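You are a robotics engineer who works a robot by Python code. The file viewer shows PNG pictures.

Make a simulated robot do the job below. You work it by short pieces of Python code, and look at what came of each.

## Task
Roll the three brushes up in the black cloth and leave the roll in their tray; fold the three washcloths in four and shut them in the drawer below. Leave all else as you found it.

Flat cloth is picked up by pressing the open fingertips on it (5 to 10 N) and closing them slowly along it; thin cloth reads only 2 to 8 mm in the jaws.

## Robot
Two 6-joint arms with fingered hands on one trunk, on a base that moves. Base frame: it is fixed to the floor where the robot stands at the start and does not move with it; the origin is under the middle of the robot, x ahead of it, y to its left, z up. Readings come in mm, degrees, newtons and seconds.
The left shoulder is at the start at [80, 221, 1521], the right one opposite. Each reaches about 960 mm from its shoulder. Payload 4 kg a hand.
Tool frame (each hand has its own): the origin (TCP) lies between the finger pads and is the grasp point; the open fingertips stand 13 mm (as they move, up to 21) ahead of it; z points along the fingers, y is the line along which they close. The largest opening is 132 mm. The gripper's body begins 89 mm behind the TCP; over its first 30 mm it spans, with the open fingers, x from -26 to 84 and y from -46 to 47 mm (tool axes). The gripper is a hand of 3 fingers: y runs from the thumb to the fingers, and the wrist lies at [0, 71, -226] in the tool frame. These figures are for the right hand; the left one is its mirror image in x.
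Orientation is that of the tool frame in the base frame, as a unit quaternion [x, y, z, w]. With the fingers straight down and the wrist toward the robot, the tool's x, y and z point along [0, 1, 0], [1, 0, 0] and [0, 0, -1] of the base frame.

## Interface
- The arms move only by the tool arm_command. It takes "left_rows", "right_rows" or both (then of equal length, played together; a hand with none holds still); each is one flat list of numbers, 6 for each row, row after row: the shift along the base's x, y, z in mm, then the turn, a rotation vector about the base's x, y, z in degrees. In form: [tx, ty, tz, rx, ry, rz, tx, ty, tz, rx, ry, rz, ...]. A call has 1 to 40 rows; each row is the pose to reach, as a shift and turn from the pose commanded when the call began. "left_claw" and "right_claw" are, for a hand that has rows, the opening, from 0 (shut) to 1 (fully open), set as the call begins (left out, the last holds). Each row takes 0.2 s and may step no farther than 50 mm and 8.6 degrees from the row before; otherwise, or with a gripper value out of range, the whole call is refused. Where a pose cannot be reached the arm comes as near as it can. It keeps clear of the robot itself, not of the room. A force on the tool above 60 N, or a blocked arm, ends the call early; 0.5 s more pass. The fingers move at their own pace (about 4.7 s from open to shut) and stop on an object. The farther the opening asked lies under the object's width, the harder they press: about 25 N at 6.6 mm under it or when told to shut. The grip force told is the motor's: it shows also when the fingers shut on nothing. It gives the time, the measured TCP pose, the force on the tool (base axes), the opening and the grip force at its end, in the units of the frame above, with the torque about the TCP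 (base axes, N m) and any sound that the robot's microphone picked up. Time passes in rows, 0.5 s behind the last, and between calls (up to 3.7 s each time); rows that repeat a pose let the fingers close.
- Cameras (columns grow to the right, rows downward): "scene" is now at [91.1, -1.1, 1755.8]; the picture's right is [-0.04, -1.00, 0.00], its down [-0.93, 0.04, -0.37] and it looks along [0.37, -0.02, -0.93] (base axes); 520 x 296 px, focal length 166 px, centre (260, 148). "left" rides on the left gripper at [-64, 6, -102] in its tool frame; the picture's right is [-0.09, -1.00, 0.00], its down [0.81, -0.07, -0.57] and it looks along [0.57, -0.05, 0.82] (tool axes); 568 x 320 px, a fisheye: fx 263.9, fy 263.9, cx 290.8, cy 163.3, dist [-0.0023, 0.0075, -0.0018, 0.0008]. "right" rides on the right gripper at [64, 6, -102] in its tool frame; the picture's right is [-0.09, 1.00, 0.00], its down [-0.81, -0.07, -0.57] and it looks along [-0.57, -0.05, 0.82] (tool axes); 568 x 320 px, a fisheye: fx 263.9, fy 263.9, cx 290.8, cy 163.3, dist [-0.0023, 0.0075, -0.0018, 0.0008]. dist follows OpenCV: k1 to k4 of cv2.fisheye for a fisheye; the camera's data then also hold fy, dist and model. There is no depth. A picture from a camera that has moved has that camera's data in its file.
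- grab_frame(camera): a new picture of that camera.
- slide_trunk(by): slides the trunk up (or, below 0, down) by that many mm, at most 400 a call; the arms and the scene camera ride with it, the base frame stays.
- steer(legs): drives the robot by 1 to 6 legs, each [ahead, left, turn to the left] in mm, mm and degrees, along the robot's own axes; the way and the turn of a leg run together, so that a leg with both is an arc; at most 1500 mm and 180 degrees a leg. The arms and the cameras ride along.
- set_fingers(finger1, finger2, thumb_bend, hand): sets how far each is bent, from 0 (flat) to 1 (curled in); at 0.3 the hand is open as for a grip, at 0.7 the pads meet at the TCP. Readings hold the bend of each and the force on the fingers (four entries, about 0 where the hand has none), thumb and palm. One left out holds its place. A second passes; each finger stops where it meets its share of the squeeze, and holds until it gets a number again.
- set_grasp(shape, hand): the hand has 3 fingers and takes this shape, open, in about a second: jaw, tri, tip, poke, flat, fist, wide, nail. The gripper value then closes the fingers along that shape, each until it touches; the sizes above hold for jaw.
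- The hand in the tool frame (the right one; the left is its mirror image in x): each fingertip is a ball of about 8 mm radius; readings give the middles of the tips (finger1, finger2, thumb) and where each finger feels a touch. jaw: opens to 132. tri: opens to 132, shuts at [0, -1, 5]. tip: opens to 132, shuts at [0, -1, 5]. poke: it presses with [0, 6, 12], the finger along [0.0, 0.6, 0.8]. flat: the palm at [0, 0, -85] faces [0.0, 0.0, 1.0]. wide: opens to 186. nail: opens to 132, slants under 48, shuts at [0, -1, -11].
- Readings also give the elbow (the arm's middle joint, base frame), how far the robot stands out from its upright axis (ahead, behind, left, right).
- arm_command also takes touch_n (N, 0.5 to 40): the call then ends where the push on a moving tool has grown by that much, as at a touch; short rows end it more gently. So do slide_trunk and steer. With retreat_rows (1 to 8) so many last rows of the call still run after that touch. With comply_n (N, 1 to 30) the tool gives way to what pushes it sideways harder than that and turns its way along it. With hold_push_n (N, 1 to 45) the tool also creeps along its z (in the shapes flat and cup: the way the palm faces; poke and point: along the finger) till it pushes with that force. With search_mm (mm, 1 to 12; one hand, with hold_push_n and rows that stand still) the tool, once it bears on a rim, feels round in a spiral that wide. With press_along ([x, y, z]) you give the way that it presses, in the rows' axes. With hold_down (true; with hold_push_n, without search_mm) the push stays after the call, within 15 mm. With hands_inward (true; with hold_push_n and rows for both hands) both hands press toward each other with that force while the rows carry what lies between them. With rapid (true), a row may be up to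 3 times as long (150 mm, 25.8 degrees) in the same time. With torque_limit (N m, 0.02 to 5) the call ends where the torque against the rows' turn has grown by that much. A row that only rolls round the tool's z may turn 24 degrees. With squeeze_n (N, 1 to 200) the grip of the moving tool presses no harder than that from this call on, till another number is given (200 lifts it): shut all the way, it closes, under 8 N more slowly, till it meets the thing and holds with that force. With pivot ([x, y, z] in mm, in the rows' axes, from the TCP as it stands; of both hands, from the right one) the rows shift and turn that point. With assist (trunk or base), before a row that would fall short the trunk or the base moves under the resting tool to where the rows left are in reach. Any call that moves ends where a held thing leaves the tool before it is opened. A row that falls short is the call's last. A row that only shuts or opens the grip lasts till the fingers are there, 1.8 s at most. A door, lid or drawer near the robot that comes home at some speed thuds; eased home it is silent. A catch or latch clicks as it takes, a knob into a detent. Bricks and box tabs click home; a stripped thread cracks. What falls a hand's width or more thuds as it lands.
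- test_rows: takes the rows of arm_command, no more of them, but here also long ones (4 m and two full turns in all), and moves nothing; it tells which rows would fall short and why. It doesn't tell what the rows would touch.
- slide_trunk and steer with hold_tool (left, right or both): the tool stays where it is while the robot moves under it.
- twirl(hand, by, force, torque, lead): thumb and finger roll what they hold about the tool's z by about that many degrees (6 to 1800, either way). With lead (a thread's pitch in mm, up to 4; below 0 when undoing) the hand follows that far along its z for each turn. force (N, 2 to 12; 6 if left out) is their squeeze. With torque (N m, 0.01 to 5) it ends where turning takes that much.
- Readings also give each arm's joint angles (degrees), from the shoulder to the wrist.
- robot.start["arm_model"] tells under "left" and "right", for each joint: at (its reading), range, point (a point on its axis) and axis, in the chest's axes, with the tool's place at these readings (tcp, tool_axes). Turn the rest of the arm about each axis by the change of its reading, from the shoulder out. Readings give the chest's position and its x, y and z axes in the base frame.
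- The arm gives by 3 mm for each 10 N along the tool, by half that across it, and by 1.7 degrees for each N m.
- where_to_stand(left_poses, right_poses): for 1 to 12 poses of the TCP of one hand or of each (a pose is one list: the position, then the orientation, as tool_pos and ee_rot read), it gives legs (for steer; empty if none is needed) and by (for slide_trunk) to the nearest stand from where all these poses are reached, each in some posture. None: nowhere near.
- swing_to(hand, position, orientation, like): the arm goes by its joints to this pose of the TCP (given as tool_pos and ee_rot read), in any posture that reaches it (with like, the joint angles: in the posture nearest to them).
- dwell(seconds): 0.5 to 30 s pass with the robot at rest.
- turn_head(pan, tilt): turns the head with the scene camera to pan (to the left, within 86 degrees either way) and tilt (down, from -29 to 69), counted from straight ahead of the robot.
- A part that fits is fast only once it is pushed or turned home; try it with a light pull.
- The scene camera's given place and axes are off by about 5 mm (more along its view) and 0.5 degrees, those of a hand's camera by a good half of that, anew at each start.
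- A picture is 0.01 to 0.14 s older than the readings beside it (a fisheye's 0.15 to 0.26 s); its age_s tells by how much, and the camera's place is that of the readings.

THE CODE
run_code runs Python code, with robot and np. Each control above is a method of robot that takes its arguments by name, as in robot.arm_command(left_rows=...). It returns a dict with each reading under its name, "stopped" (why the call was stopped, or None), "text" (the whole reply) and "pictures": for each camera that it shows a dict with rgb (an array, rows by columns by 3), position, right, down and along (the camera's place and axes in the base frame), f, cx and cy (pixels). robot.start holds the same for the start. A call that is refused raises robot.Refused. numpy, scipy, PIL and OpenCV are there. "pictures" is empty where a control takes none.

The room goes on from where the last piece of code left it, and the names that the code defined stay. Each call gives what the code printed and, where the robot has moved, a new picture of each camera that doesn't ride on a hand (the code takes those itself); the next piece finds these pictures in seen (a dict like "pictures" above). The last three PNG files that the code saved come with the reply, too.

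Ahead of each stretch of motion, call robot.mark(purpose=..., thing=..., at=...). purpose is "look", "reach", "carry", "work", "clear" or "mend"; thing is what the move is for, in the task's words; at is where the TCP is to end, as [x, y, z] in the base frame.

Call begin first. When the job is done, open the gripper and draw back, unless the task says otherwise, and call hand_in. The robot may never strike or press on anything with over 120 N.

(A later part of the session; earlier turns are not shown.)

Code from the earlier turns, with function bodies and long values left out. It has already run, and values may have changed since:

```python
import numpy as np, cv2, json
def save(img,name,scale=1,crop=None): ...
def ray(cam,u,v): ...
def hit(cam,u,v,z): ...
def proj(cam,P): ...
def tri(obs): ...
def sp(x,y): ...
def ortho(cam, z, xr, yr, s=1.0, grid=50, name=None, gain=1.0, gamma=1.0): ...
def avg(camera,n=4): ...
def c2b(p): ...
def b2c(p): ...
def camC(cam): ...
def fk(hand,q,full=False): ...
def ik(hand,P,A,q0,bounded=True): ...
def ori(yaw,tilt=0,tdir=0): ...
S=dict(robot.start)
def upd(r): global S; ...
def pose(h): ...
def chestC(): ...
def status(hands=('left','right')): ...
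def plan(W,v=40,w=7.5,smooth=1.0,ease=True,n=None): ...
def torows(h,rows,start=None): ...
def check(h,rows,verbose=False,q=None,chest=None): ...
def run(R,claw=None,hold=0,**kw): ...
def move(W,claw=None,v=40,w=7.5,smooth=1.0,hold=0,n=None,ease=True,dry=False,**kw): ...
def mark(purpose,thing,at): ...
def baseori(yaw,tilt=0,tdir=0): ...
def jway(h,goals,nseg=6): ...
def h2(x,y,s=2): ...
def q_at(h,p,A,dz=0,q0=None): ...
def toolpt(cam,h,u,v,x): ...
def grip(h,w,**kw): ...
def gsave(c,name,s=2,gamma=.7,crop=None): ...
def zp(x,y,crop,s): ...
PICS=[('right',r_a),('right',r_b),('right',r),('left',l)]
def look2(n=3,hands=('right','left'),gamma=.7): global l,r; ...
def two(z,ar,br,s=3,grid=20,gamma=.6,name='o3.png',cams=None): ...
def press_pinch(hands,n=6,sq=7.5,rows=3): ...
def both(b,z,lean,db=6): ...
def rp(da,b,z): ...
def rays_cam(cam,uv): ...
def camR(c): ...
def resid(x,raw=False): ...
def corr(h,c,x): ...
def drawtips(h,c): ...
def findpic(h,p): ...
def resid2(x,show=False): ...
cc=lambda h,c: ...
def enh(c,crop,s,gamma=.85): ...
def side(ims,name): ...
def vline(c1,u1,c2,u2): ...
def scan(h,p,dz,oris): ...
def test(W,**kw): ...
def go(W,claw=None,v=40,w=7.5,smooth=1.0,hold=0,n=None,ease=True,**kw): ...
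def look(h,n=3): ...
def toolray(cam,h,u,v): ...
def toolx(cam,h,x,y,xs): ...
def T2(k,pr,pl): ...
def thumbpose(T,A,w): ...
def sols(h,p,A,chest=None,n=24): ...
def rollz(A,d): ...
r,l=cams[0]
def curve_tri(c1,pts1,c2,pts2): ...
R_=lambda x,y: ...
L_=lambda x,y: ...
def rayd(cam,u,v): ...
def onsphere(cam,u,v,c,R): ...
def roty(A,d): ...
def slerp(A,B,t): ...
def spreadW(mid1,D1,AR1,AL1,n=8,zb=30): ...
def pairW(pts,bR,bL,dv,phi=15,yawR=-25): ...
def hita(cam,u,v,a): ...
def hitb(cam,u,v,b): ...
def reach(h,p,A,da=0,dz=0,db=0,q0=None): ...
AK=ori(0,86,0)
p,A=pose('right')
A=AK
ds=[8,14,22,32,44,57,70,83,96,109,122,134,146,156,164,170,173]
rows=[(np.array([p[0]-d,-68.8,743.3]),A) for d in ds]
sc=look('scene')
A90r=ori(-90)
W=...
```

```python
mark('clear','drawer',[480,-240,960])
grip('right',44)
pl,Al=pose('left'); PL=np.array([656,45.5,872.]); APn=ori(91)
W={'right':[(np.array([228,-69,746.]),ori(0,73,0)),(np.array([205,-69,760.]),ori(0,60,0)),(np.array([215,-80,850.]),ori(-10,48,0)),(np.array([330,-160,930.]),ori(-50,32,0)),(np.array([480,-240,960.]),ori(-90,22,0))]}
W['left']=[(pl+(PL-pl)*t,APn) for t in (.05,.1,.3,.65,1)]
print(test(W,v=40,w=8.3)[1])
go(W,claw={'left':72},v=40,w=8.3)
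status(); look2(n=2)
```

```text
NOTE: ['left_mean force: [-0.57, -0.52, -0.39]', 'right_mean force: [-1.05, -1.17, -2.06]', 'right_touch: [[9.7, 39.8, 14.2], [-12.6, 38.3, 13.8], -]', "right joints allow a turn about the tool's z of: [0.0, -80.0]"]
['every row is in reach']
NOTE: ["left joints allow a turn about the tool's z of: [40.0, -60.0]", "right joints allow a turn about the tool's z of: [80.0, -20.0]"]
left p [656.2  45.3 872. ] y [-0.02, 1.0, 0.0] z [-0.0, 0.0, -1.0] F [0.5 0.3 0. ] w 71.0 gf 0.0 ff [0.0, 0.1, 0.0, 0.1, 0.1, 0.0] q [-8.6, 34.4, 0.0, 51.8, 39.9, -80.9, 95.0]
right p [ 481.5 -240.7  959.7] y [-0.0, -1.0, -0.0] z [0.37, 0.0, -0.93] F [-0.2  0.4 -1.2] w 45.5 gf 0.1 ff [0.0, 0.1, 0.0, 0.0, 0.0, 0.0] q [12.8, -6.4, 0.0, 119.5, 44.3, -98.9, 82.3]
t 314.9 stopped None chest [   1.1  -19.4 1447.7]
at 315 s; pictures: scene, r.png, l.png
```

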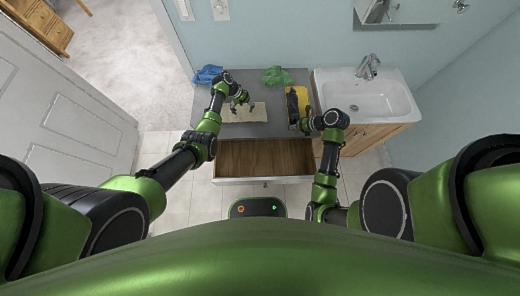

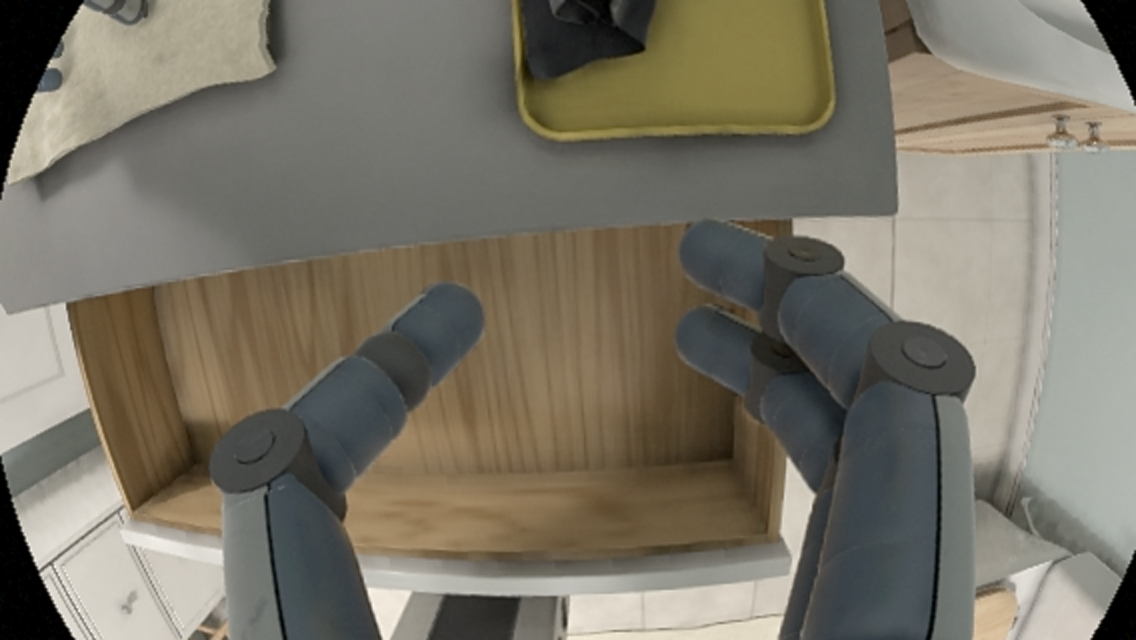

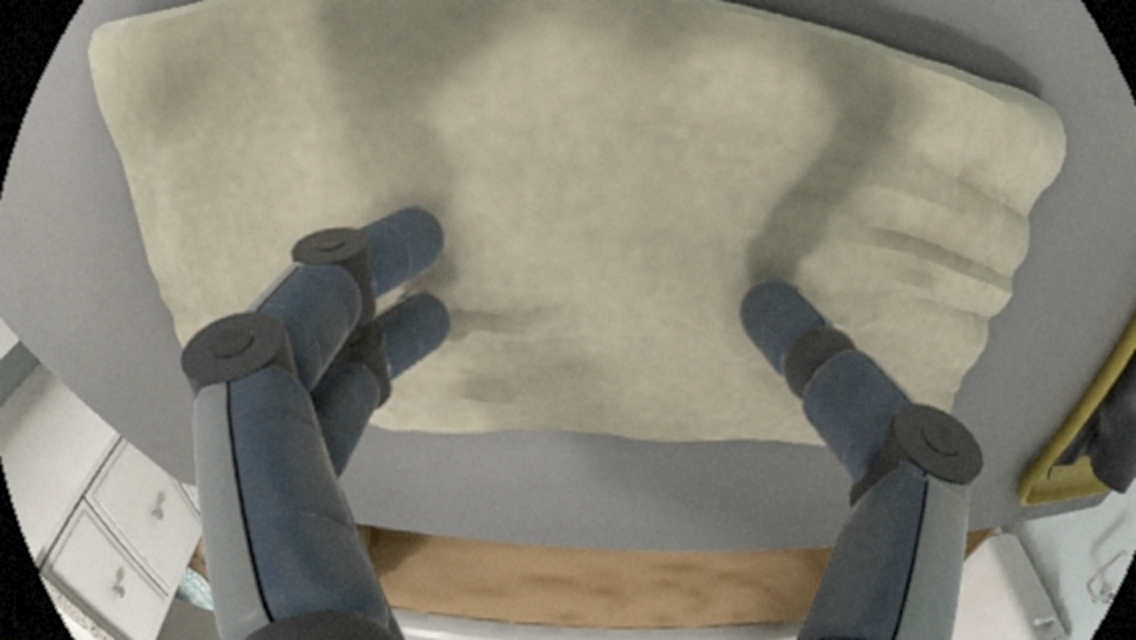

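```python
for a in (281,293): print(a,'floor',hita(r,*h2(560,472),a),'Rcorner',hita(r,*h2(733,460),a),'Lcorner',hita(r,*h2(196,464),a))
mark('work','beige washcloth',[656,45.5,860])
run({'left':[(np.array([656,45.5,z]),APn) for z in (867,863)]})
status(['left'])
press_pinch(['left'],n=7)
look2(n=1,hands=('left',))
```

```text
281 floor [ 281. -194.  668.] Rcorner [ 281.  -346.9  670.2] Lcorner [281.  232.1 663.6]
293 floor [ 293.  -196.9  689.8] Rcorner [ 293.  -341.6  691.9] Lcorner [293.  206.5 685.6]
NOTE: ["left joints allow a turn about the tool's z of: [30.0, -60.0]"]
left p [656.5  45.6 862.7] y [-0.02, 1.0, -0.0] z [0.0, -0.0, -1.0] F [-0.3 -0.3  0.6] w 71.0 gf 0.0 ff [0.1, 0.0, 0.0, 0.1, 0.1, 0.0] q [-8.6, 34.5, 0.0, 50.1, 40.1, -79.4, 93.7]
t 315.8 stopped None chest [   1.4  -19.4 1447.7]
NOTE: ['left_mean force: [-0.78, 0.48, 3.11]', 'right_mean force: [-0.32, 0.5, -1.12]', "left joints allow a turn about the tool's z of: [30.0, -60.0]"]
NOTE: ['left_mean force: [-0.27, 2.34, 6.99]', 'right_mean force: [-0.32, 0.54, -1.11]', "left joints allow a turn about the tool's z of: [30.0, -60.0]"]
left [657.6  45.5 861.1] w 7.8 gf 7.8 [[-12.2, 6.2, 6.2], [11.3, 7.2, 6.2], [-0.1, -17.4, 2.8]]
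at 322 s; pictures: scene, l.png
```

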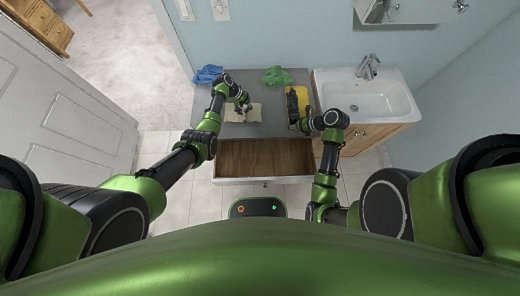

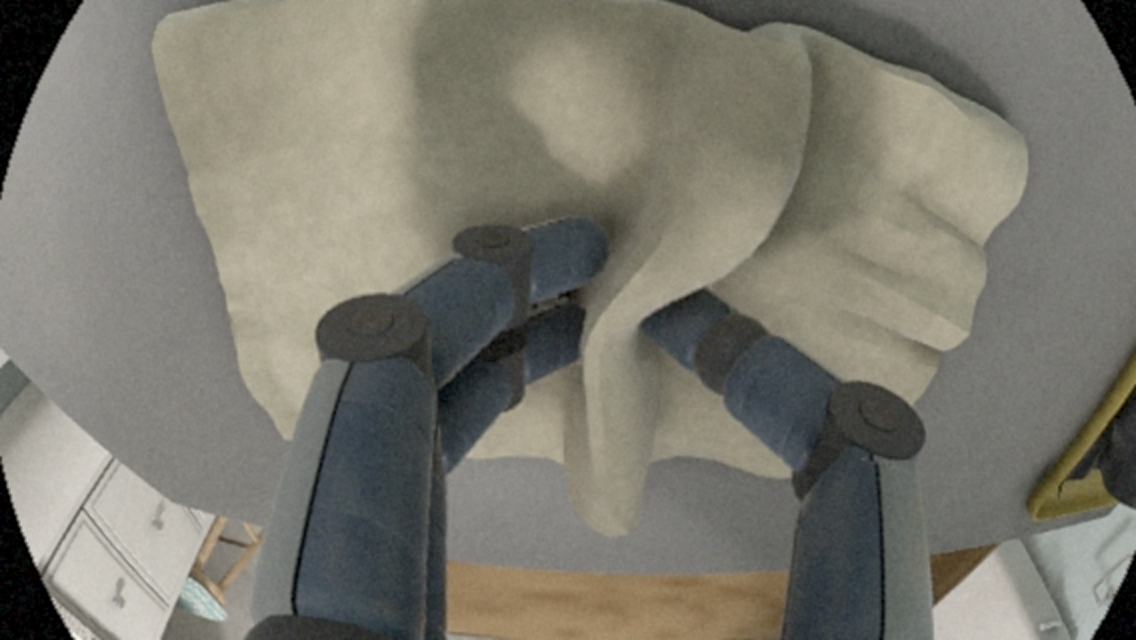

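```python
pl,Al=pose('left'); pr,Ar=pose('right')
run({'left':[(np.array([657,45.5,864.]),APn)]*2},claw={'left':0},squeeze_n=18)
print(S['left_fingertips'],S['left_gripper_width'])
mark('work','beige washcloth',[650,45,1030])
W={'left':[(np.array([657,45.5,890.]),APn),(np.array([655,45.5,950.]),APn),(np.array([650,45,1020.]),ori(91,8,0))],
   'right':[(np.array([484,-255,958.]),ori(-90,26,0)),(np.array([488,-290,956.]),ori(-88,36,15)),(np.array([490,-330,955.]),ori(-85,45,25))]}
print(test(W,v=18)[1])
go({'left':W['left']},v=18)
status(['left']); look2(n=1)
sc=look('scene'); side([enh(sc,(205,75,285,135),14,0.7)],'z.png')
```

```text
NOTE: ["left joints allow a turn about the tool's z of: [30.0, -60.0]"]
[[-12.3, 6.1, 4.3], [12.1, 6.7, 6.7], [0.0, -14.9, 3.3]] 7.2
['every row is in reach']
NOTE: ["left joints allow a turn about the tool's z of: [30.0, -60.0]"]
left p [ 649.3   44.7 1018.9] y [-0.02, 1.0, -0.01] z [0.14, -0.0, -0.99] F [ 1.  -0.1 -0.4] w 7.2 gf 18.2 ff [0.0, 0.1, 0.1, 0.1, 0.0, 0.0] q [-9.1, 29.2, 0.0, 84.9, 38.5, -96.3, 107.6]
t 325.2 stopped None chest [   1.1  -19.4 1447.7]
at 326 s; pictures: scene, r.png, l.png, z.png
```

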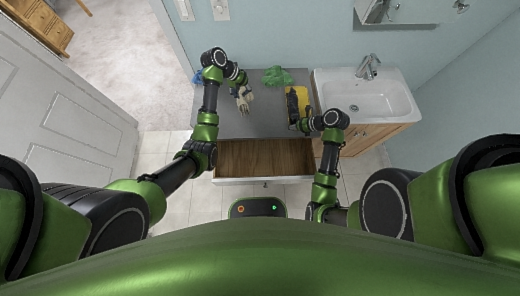

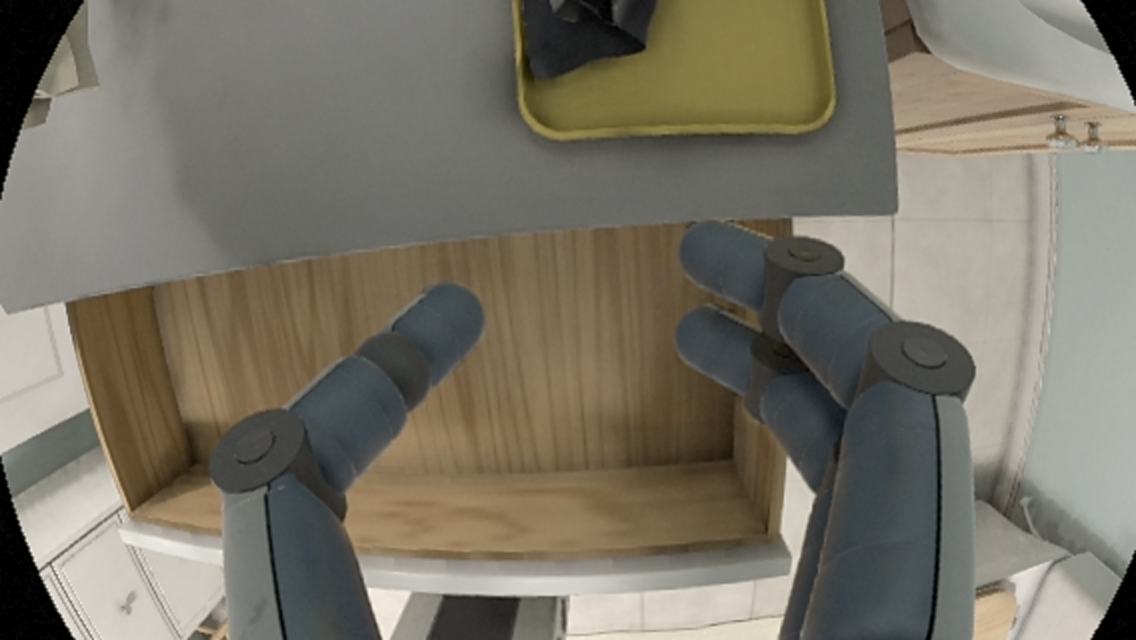

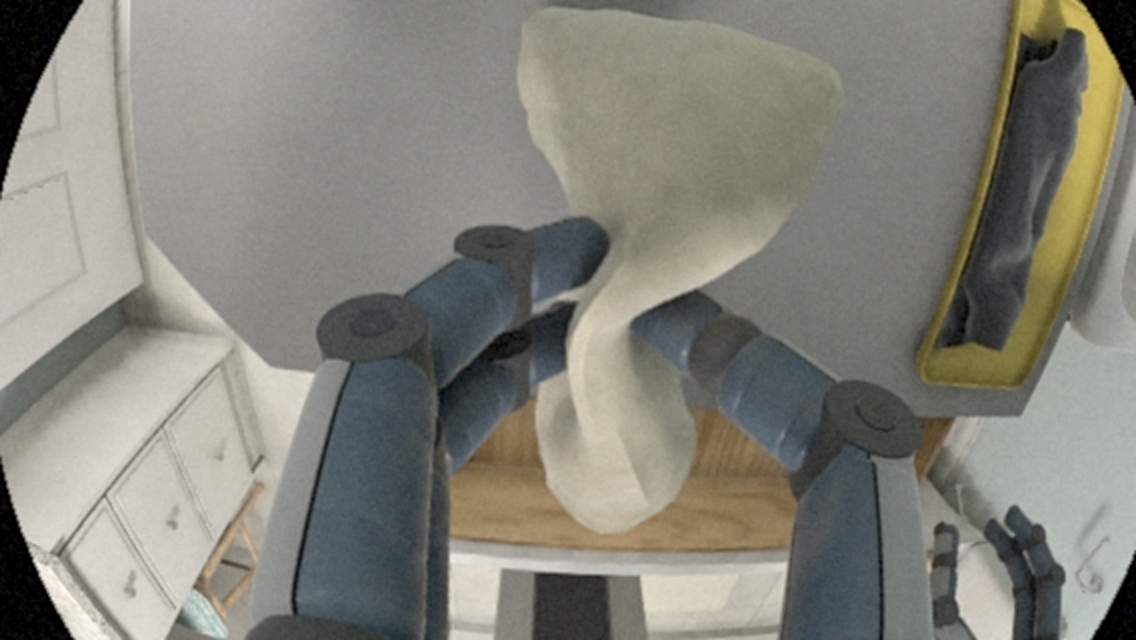

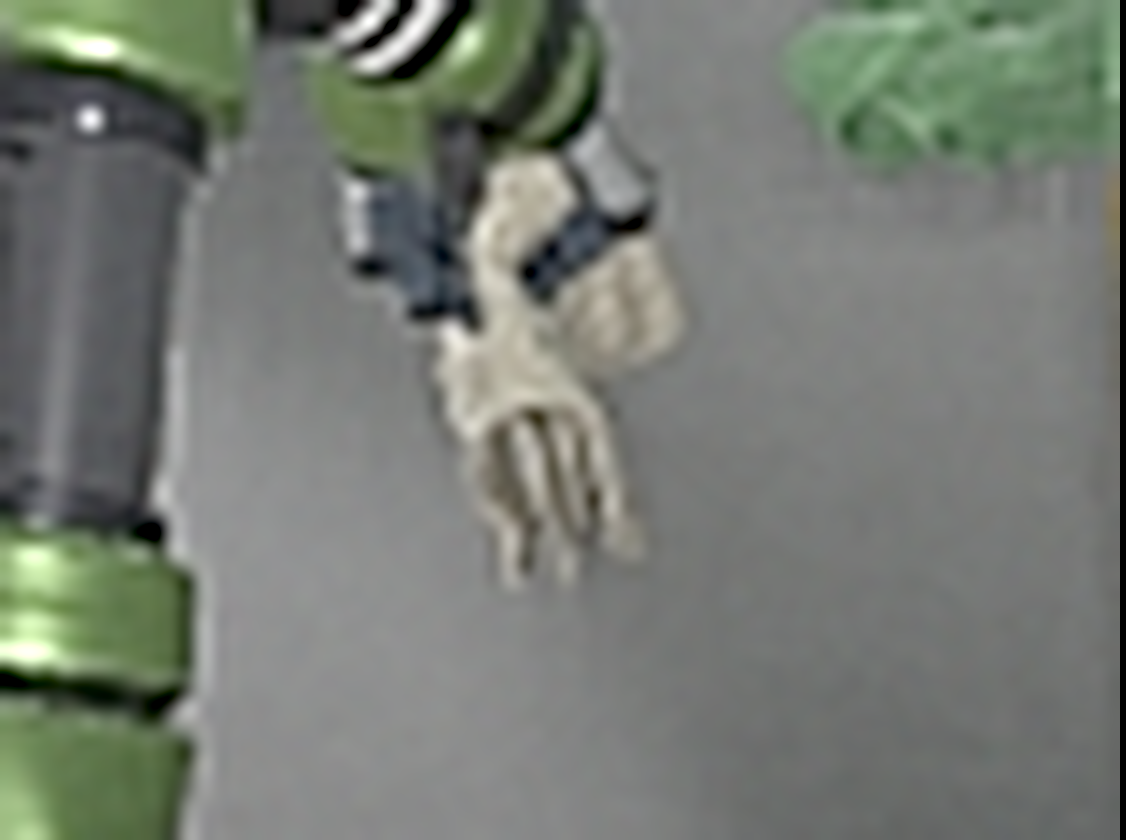

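```python
W={'left':[(np.array([540,-40,1015.]),ori(90,6,-20)),(np.array([400,-200,990.]),ori(90,5,-70)),(np.array([378,-275,915.]),ori(90,7,-90)),(np.array([378,-288,828.]),ori(90,9,-90))],
   'right':[(np.array([490,-370,960.]),ori(-90,22,0)),(np.array([500,-460,960.]),ori(-90,24,10)),(np.array([505,-480,955.]),ori(-90,26,25)),(np.array([505,-480,950.]),ori(-90,28,35))]}
print(test(W,v=40)[1])
mark('carry','beige washcloth',[378,-170,715])
go(W,v=40)
status(); look2(n=1)
sc=look('scene'); side([enh(sc,(230,120,345,200),10,0.7)],'z.png')
```

```text
['right hand would fall short: row 9, 10, 11, 12, 13, 14, 15 (row 9: joint 5 at its end (1 is at the shoulder); short by 8.0 mm and 1.0 degrees; the last pose is in reach with the trunk moved by 100.0 mm; with assist the robot looks for a place from which the rows are in reach)']
['right hand would fall short: row 9, 10, 11, 12, 13, 14, 15 (row 9: joint 5 at its end (1 is at the shoulder); short by 8.0 mm and 1.0 degrees; the last pose is in reach with the trunk moved by 100.0 mm; with assist the robot looks for a place from which the rows are in reach)']
Traceback (most recent call last):
  File "code153", line 5, in <module>
    go(W,v=40)
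    ~~^^^^^^^^
  File "code69", line 10, in go
    print(t); raise Exception('not in reach')
              ^^^^^^^^^^^^^^^^^^^^^^^^^^^^^^^
Exception: not in reach
at 327 s; pictures: scene
```

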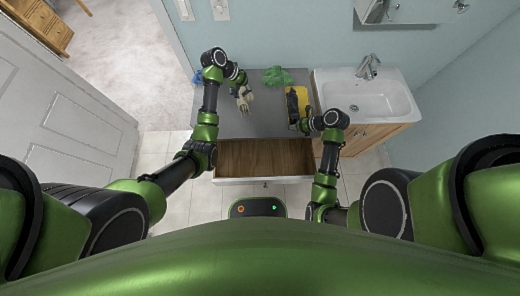

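```python
W['right']=[(np.array([490,-370,960.]),ori(-90,24,0)),(np.array([500,-450,960.]),ori(-90,26,0)),(np.array([505,-470,955.]),ori(-90,28,0)),(np.array([505,-470,950.]),ori(-90,28,0))]
print(test(W,v=40)[1])
go(W,v=40)
status(); look2(n=1)
sc=look('scene'); side([enh(sc,(230,120,345,200),10,0.7)],'z.png')
```

```text
['every row is in reach']
NOTE: ["left joints allow a turn about the tool's z of: [120.0, -30.0]", "right joints allow a turn about the tool's z of: [120.0, 0.0]"]
left p [ 377.6 -288.1  828.8] y [0.0, 0.99, -0.15] z [0.0, -0.15, -0.99] F [ 0.7  1.  -0.1] w 7.0 gf 18.3 ff [0.0, 0.0, 0.1, 0.1, 0.0, 0.1] q [-52.3, 17.1, 0.0, 69.4, 36.6, -50.5, 127.6]
right p [ 505.4 -469.2  950.4] y [-0.0, -1.0, 0.0] z [0.47, -0.0, -0.88] F [-0.2  0.6 -1. ] w 45.5 gf 0.1 ff [0.0, 0.1, 0.0, 0.0, 0.1, 0.1] q [43.2, 9.4, 0.0, 98.1, 50.3, -111.7, 54.5]
t 331.3 stopped None chest [   0.6  -21.3 1447.7]
at 331 s; pictures: scene, r.png, l.png, z.png
```

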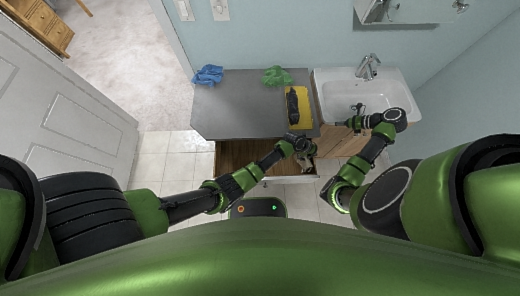

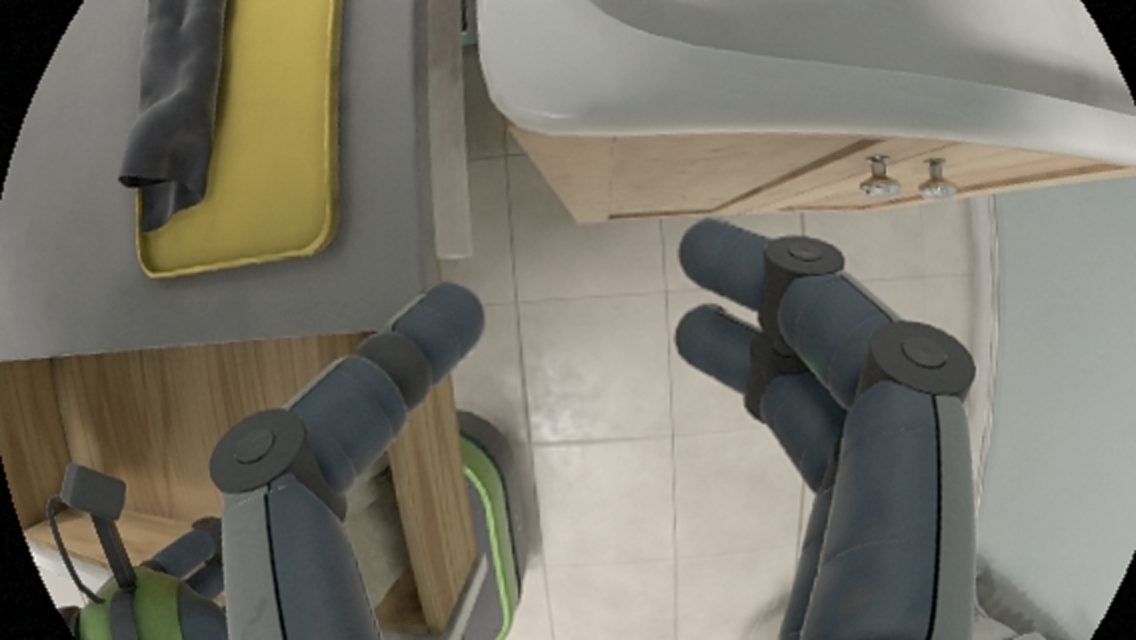

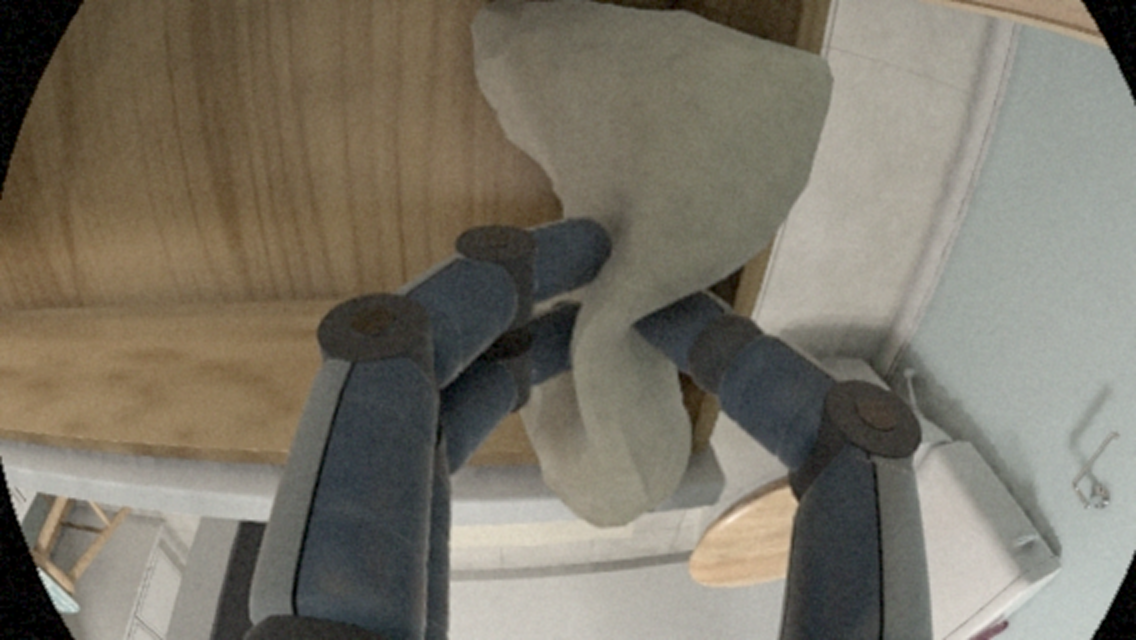

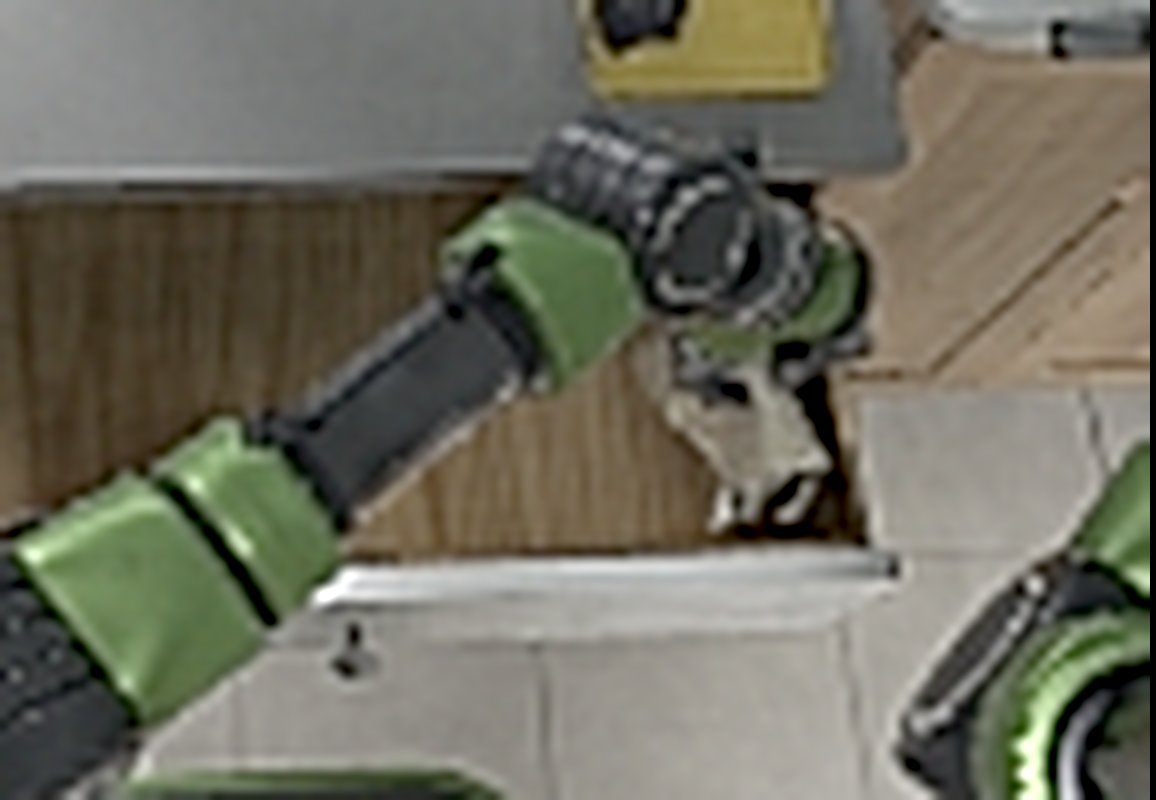

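```python
for q in [(720,527),(785,522)]: print(hit(sc,*zp(*q,(230,120),10),710))
W={'left':[(np.array([382,-282,803.]),ori(90,14,-90)),(np.array([384,-250,768.]),ori(90,24,-90)),(np.array([385,-210,740.]),ori(90,35,-90)),(np.array([385,-172,723.]),ori(90,45,-90))]}
print(test(W,v=20)[1])
go(W,v=20)
status(['left']); look2(n=2)
sc=look('scene'); side([enh(sc,(230,120,345,200),10,0.7)],'z.png')
```

```text
[ 317.  -297.1  710. ]
[ 318.6 -336.5  710. ]
['every row is in reach']
NOTE: ["left joints allow a turn about the tool's z of: [270.0, -70.0]"]
left p [ 385.  -171.6  722.9] y [-0.0, 0.71, -0.71] z [-0.0, -0.71, -0.71] F [0.9 2.7 0.2] w 6.7 gf 18.1 ff [0.0, 0.0, 0.1, 0.0, 0.1, 0.0] q [-28.1, 12.5, 0.0, 35.6, 105.7, -66.2, 46.0]
t 334.0 stopped None chest [   0.7  -20.6 1447.7]
at 334 s; pictures: scene, r.png, l.png, z.png
```

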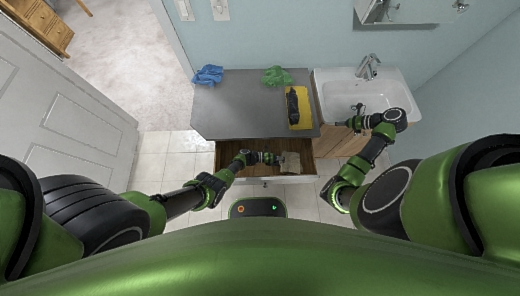

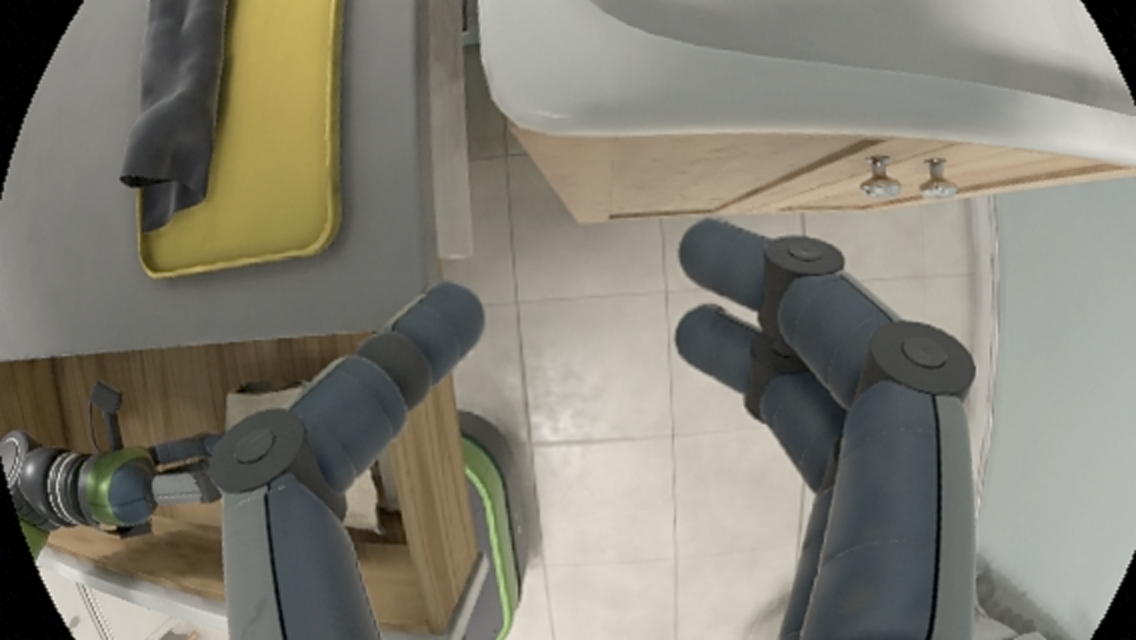

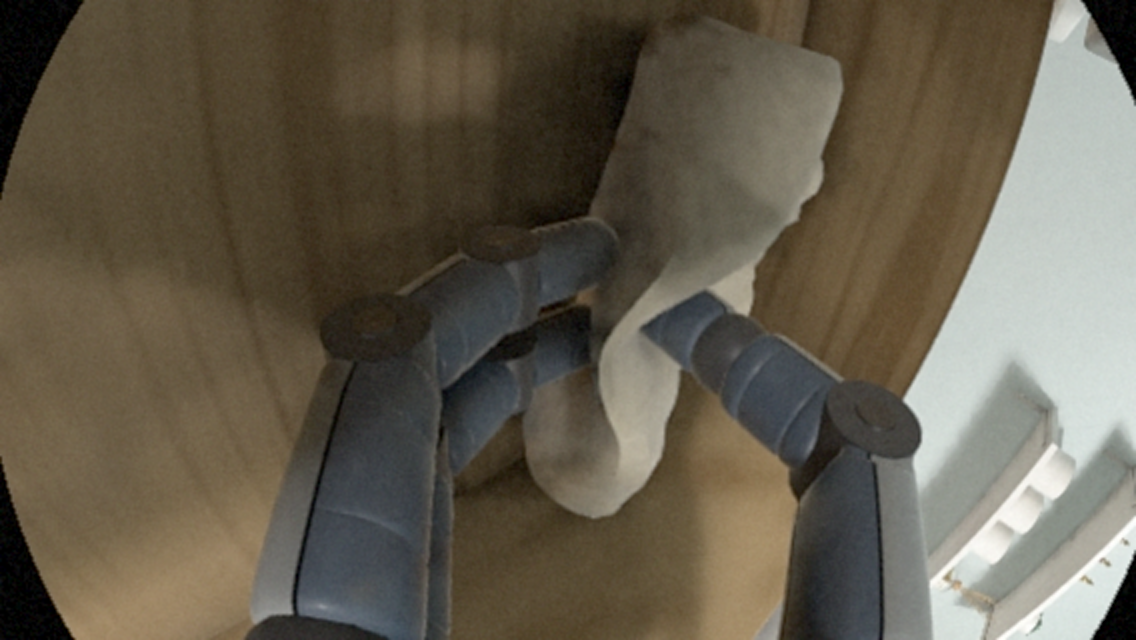

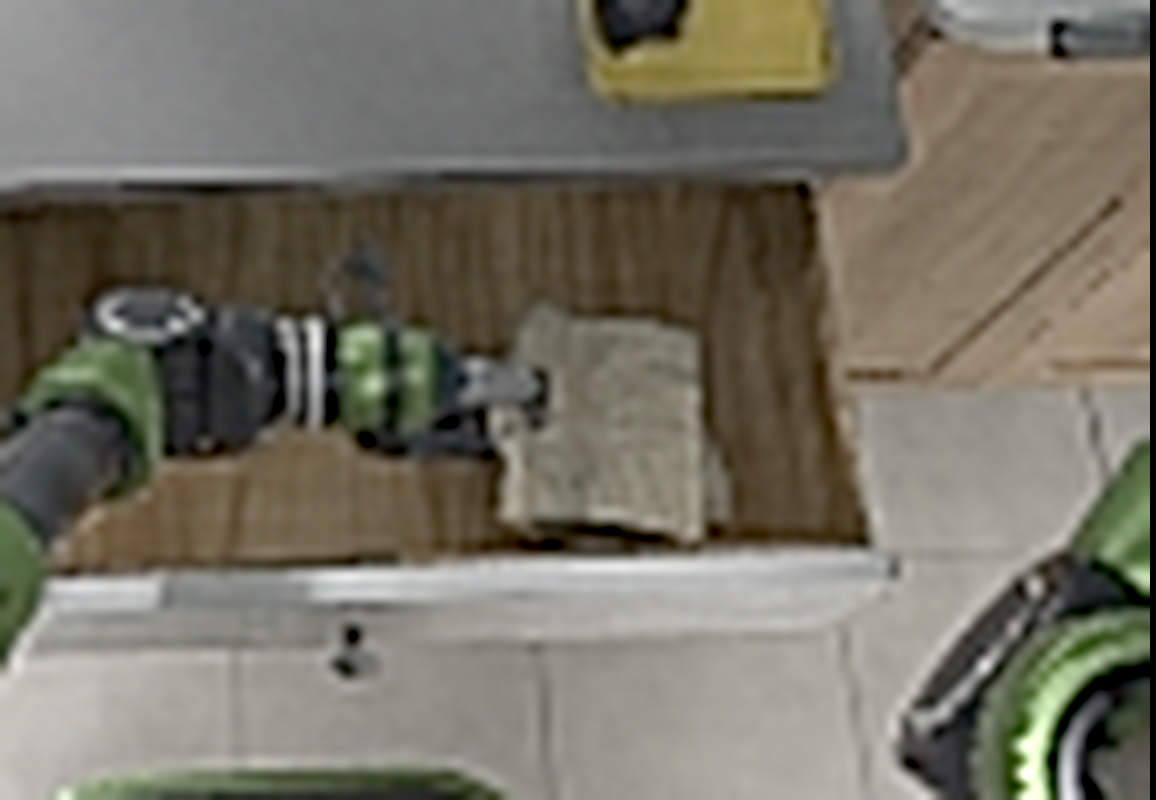

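```python
mark('clear','beige washcloth',[385,-90,900])
p,A=pose('left')
run({'left':[(p+[0,1,0],A),(p+[0,3,1],A),(p+[0,5,2],A),(p+[0,7,3],A)]},claw={'left':34})
W={'left':[(p+[0,30,6],A),(p+[0,52,25],ori(90,38,-90)),(p+[0,40,90],ori(90,22,-90)),(np.array([400,-140,900.]),ori(90,8,-60))]}
print(test(W,v=25)[1])
go(W,v=25)
status(['left']); look2(n=3)
sc=look('scene'); side([enh(sc,(230,120,345,200),10,0.7)],'z.png')
```

```text
NOTE: ["left joints allow a turn about the tool's z of: [270.0, -70.0]"]
['every row is in reach']
NOTE: ["left joints allow a turn about the tool's z of: [70.0, -30.0]"]
left p [ 399.3 -140.6  898.8] y [0.01, 0.99, -0.12] z [0.07, -0.12, -0.99] F [ 0.8  1.1 -0.7] w 34.8 gf 0.1 ff [0.1, 0.0, 0.1, 0.0, 0.0, 0.0] q [-38.8, 1.5, 0.0, 101.5, 34.9, -70.6, 124.7]
t 339.0 stopped None chest [   0.4  -20.6 1447.7]
at 339 s; pictures: scene, r.png, l.png, z.png
```

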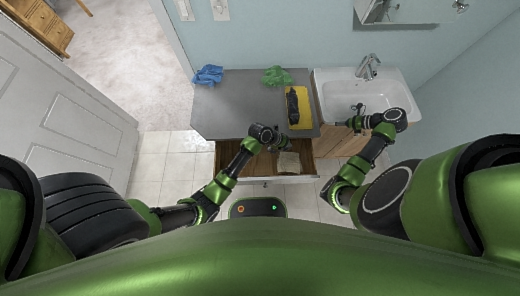

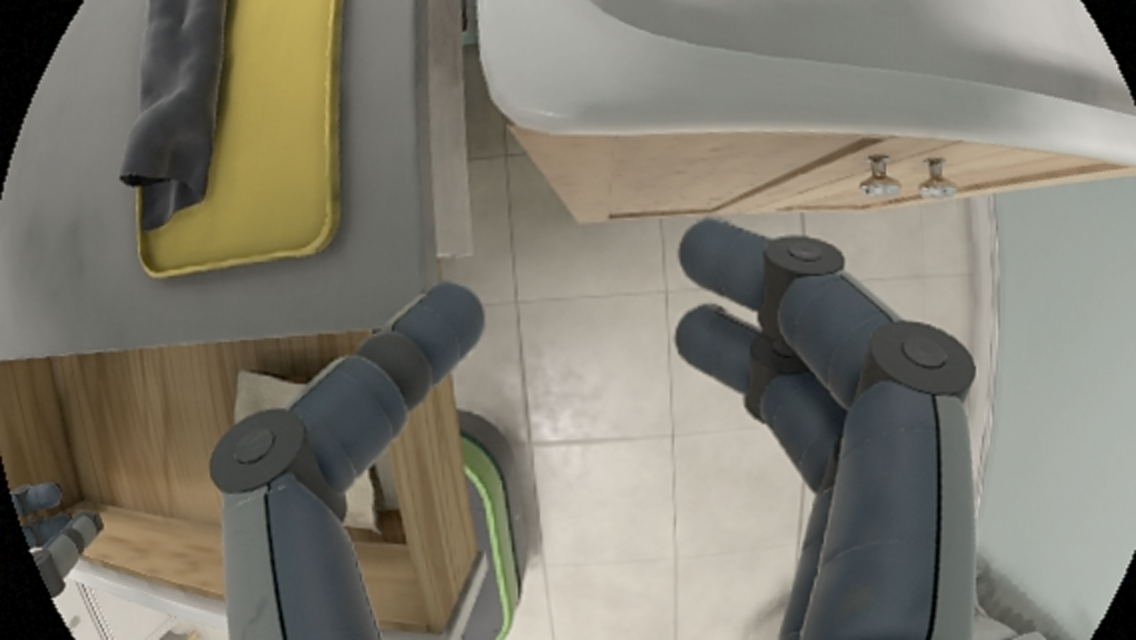

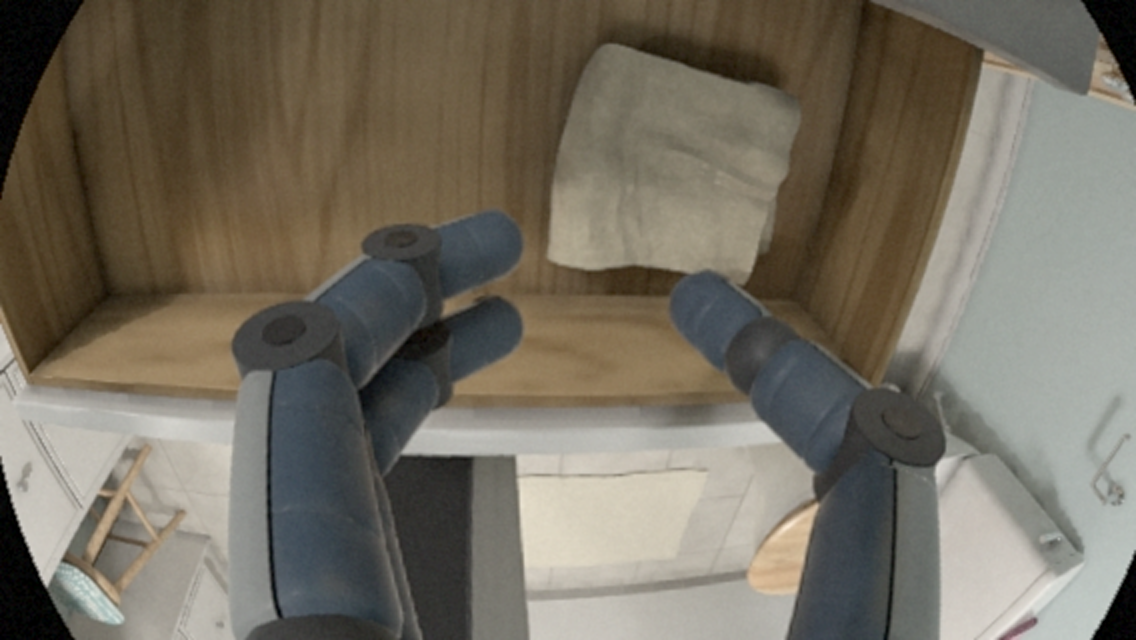

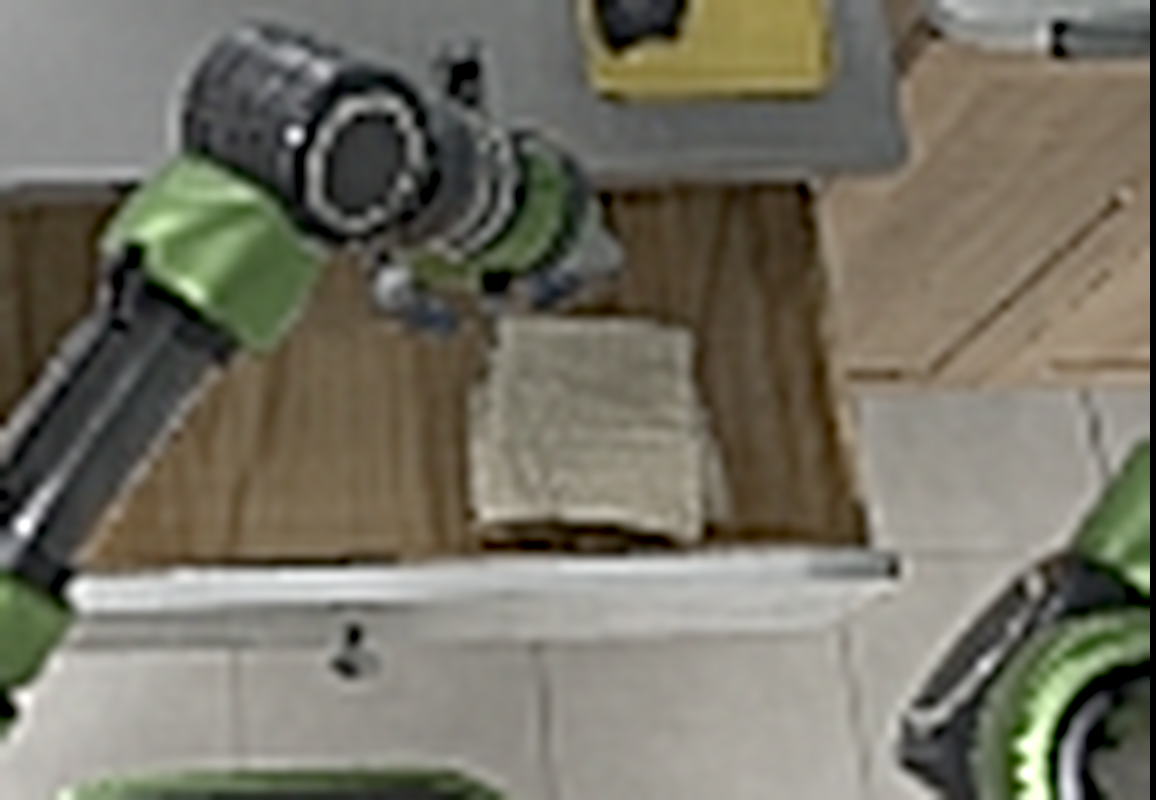

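```python
print(tri([(l,*h2(608,44)),(r,*h2(240,371))]))
print(tri([(l,*h2(549,256)),(sc,*zp(475,520,(230,120),10))]))
print(tri([(l,*h2(745,283)),(r,*h2(378,530))]))
ortho(l,712,(280,480),(-350,-100),4,grid=20,name='o.png',gamma=0.6)
side([enh(l,(260,10,415,160),6,0.55)],'z.png')
```

```text
(array([ 457.8, -170.9,  715.5]), [0.7, 0.7])
(array([ 327.5, -149.7,  706.8]), [1.3, 1.3])
(array([ 318.5, -278.5,  715. ]), [2.0, 2.0])
at 339 s; pictures: o.png, z.png
```

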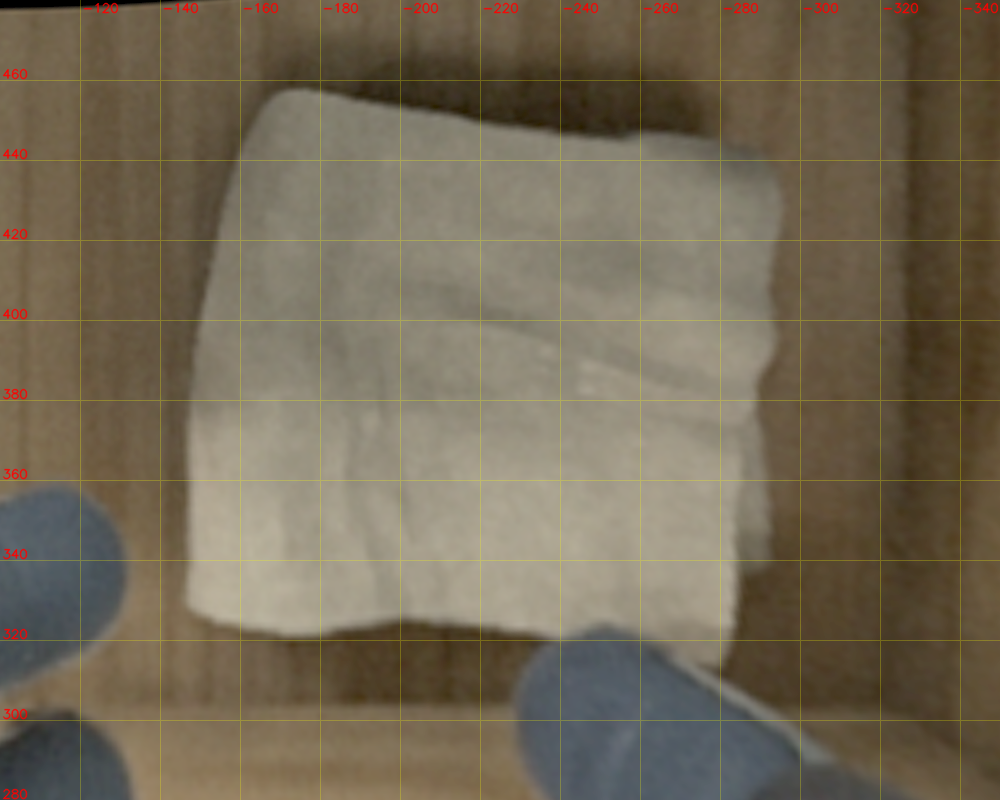

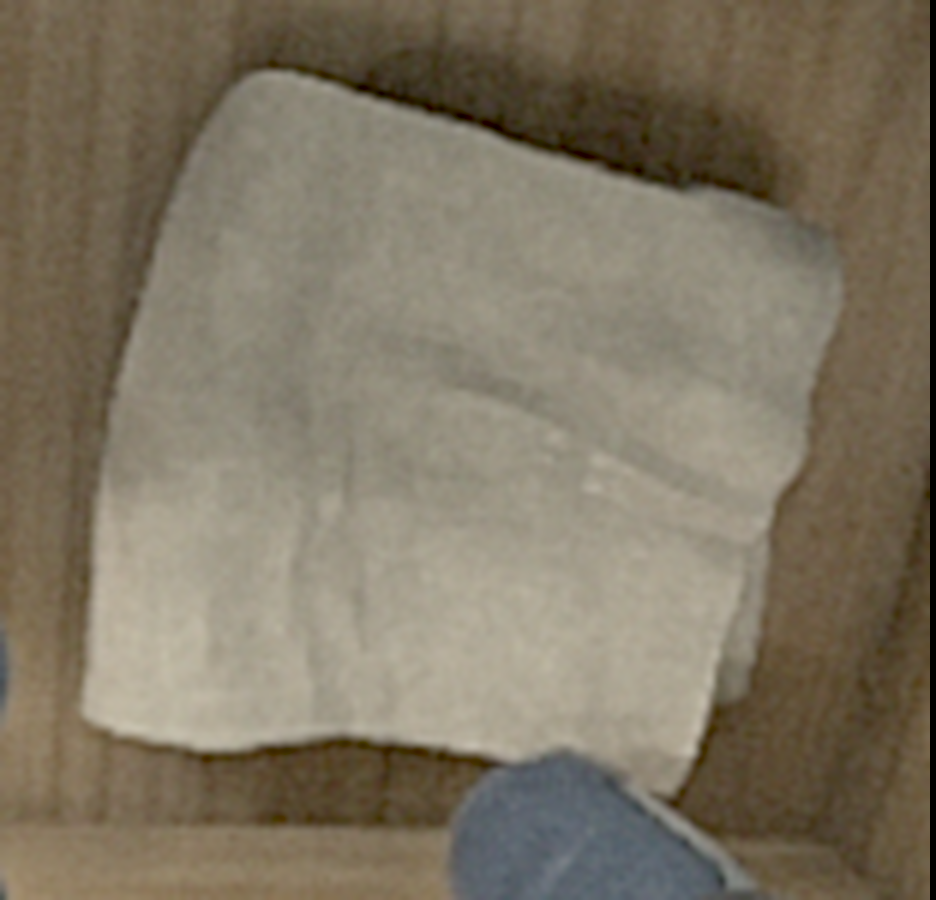

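```python
def views(P,maxd=420):
    out=[]
    for i,(h,c) in enumerate(PICS):
        d=np.linalg.norm(np.array(c['position'])-P)
        v=(P-np.array(c['position']))/d
        if v@np.array(c['along'])<0.4 or d>maxd: continue
        u,w=np.ravel(proj(c,P))[:2]
        if 30<u<540 and 15<w<305: out.append((i,h,round(d),np.round(c['position']),round(u),round(w)))
    return out
PG=np.array([925,-170,860.]); PB=np.array([940,270,860.])
for v in views(PG): print('G',v)
for v in views(PB,450): print('B',v)
```

```text
G (44, 'right', 329, array([ 740.,  -76., 1115.]), 376, 56)
G (46, 'right', 268, array([ 804.,  -77., 1081.]), 394, 88)
G (48, 'right', 194, array([ 920.,  -52., 1015.]), 461, 288)
G (65, 'left', 406, array([ 714.,   13., 1155.]), 468, 215)
G (66, 'left', 376, array([ 764.,   54., 1115.]), 493, 260)
G (68, 'left', 376, array([ 764.,   54., 1115.]), 493, 260)
G (69, 'left', 386, array([ 768.,   74., 1115.]), 500, 270)
G (71, 'left', 386, array([ 768.,   74., 1115.]), 500, 270)
G (82, 'left', 407, array([ 749.,   82., 1127.]), 480, 259)
G (84, 'left', 407, array([ 749.,   82., 1127.]), 480, 259)
G (86, 'left', 402, array([ 715.,   71., 1103.]), 482, 227)
G (88, 'left', 417, array([ 689.,   58., 1117.]), 478, 191)
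G (93, 'left', 319, array([ 780.,  -16., 1098.]), 494, 245)
G (95, 'left', 352, array([ 787.,   36., 1109.]), 507, 279)
G (97, 'left', 351, array([ 788.,   36., 1109.]), 507, 279)
G (99, 'left', 351, array([ 788.,   36., 1109.]), 507, 279)
G (101, 'left', 351, array([ 788.,   36., 1109.]), 507, 279)
G (103, 'left', 351, array([ 788.,   36., 1109.]), 507, 279)
G (105, 'left', 351, array([ 788.,   36., 1109.]), 507, 279)
G (107, 'left', 349, array([ 768.,   23., 1105.]), 511, 259)
G (108, 'left', 349, array([ 768.,   23., 1105.]), 511, 259)
G (113, 'right', 342, array([ 680.,  -45., 1064.]), 335, 115)
G (115, 'right', 406, array([559., -31., 966.]), 457, 61)
G (117, 'right', 405, array([559., -30., 965.]), 459, 62)
B (45, 'left', 335, array([ 737.,  200., 1117.]), 228, 43)
B (46, 'right', 434, array([ 804.,  -77., 1081.]), 53, 123)
B (47, 'left', 272, array([ 801.,  200., 1083.]), 213, 71)
B (48, 'right', 358, array([ 920.,  -52., 1015.]), 70, 30)
B (49, 'left', 299, array([ 750.,  297., 1089.]), 146, 42)
B (50, 'right', 336, array([940., -45., 979.]), 41, 56)
B (51, 'right', 329, array([950., -35., 983.]), 40, 68)
B (66, 'left', 378, array([ 764.,   54., 1115.]), 238, 46)
B (68, 'left', 378, array([ 764.,   54., 1115.]), 238, 46)
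B (69, 'left', 365, array([ 768.,   74., 1115.]), 246, 54)
B (71, 'left', 365, array([ 768.,   74., 1115.]), 246, 54)
B (76, 'left', 443, array([ 738.,   95., 1213.]), 177, 286)
B (78, 'left', 443, array([ 738.,   95., 1213.]), 177, 286)
B (80, 'left', 426, array([ 739.,   98., 1194.]), 176, 261)
B (82, 'left', 379, array([ 749.,   82., 1127.]), 177, 174)
B (84, 'left', 379, array([ 749.,   82., 1127.]), 177, 174)
B (86, 'left', 386, array([ 715.,   71., 1103.]), 181, 142)
B (88, 'left', 418, array([ 689.,   58., 1117.]), 201, 89)
B (89, 'left', 443, array([ 669.,   56., 1138.]), 209, 55)
B (91, 'left', 443, array([ 669.,   56., 1138.]), 209, 55)
B (93, 'left', 405, array([ 780.,  -16., 1098.]), 233, 19)
B (95, 'left', 374, array([ 787.,   36., 1109.]), 252, 42)
B (97, 'left', 374, array([ 788.,   36., 1109.]), 252, 42)
B (99, 'left', 374, array([ 788.,   36., 1109.]), 252, 42)
B (101, 'left', 374, array([ 788.,   36., 1109.]), 252, 42)
B (103, 'left', 374, array([ 788.,   36., 1109.]), 252, 42)
B (105, 'left', 374, array([ 788.,   36., 1109.]), 252, 42)
B (107, 'left', 388, array([ 768.,   23., 1105.]), 256, 30)
B (108, 'left', 388, array([ 768.,   23., 1105.]), 256, 30)
B (114, 'left', 358, array([ 686.,   61., 1002.]), 261, 82)
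B (116, 'left', 422, array([577.,  67., 930.]), 146, 69)
B (118, 'left', 421, array([577.,  67., 930.]), 146, 67)
at 339 s; pictures: none, as the robot has not moved
```

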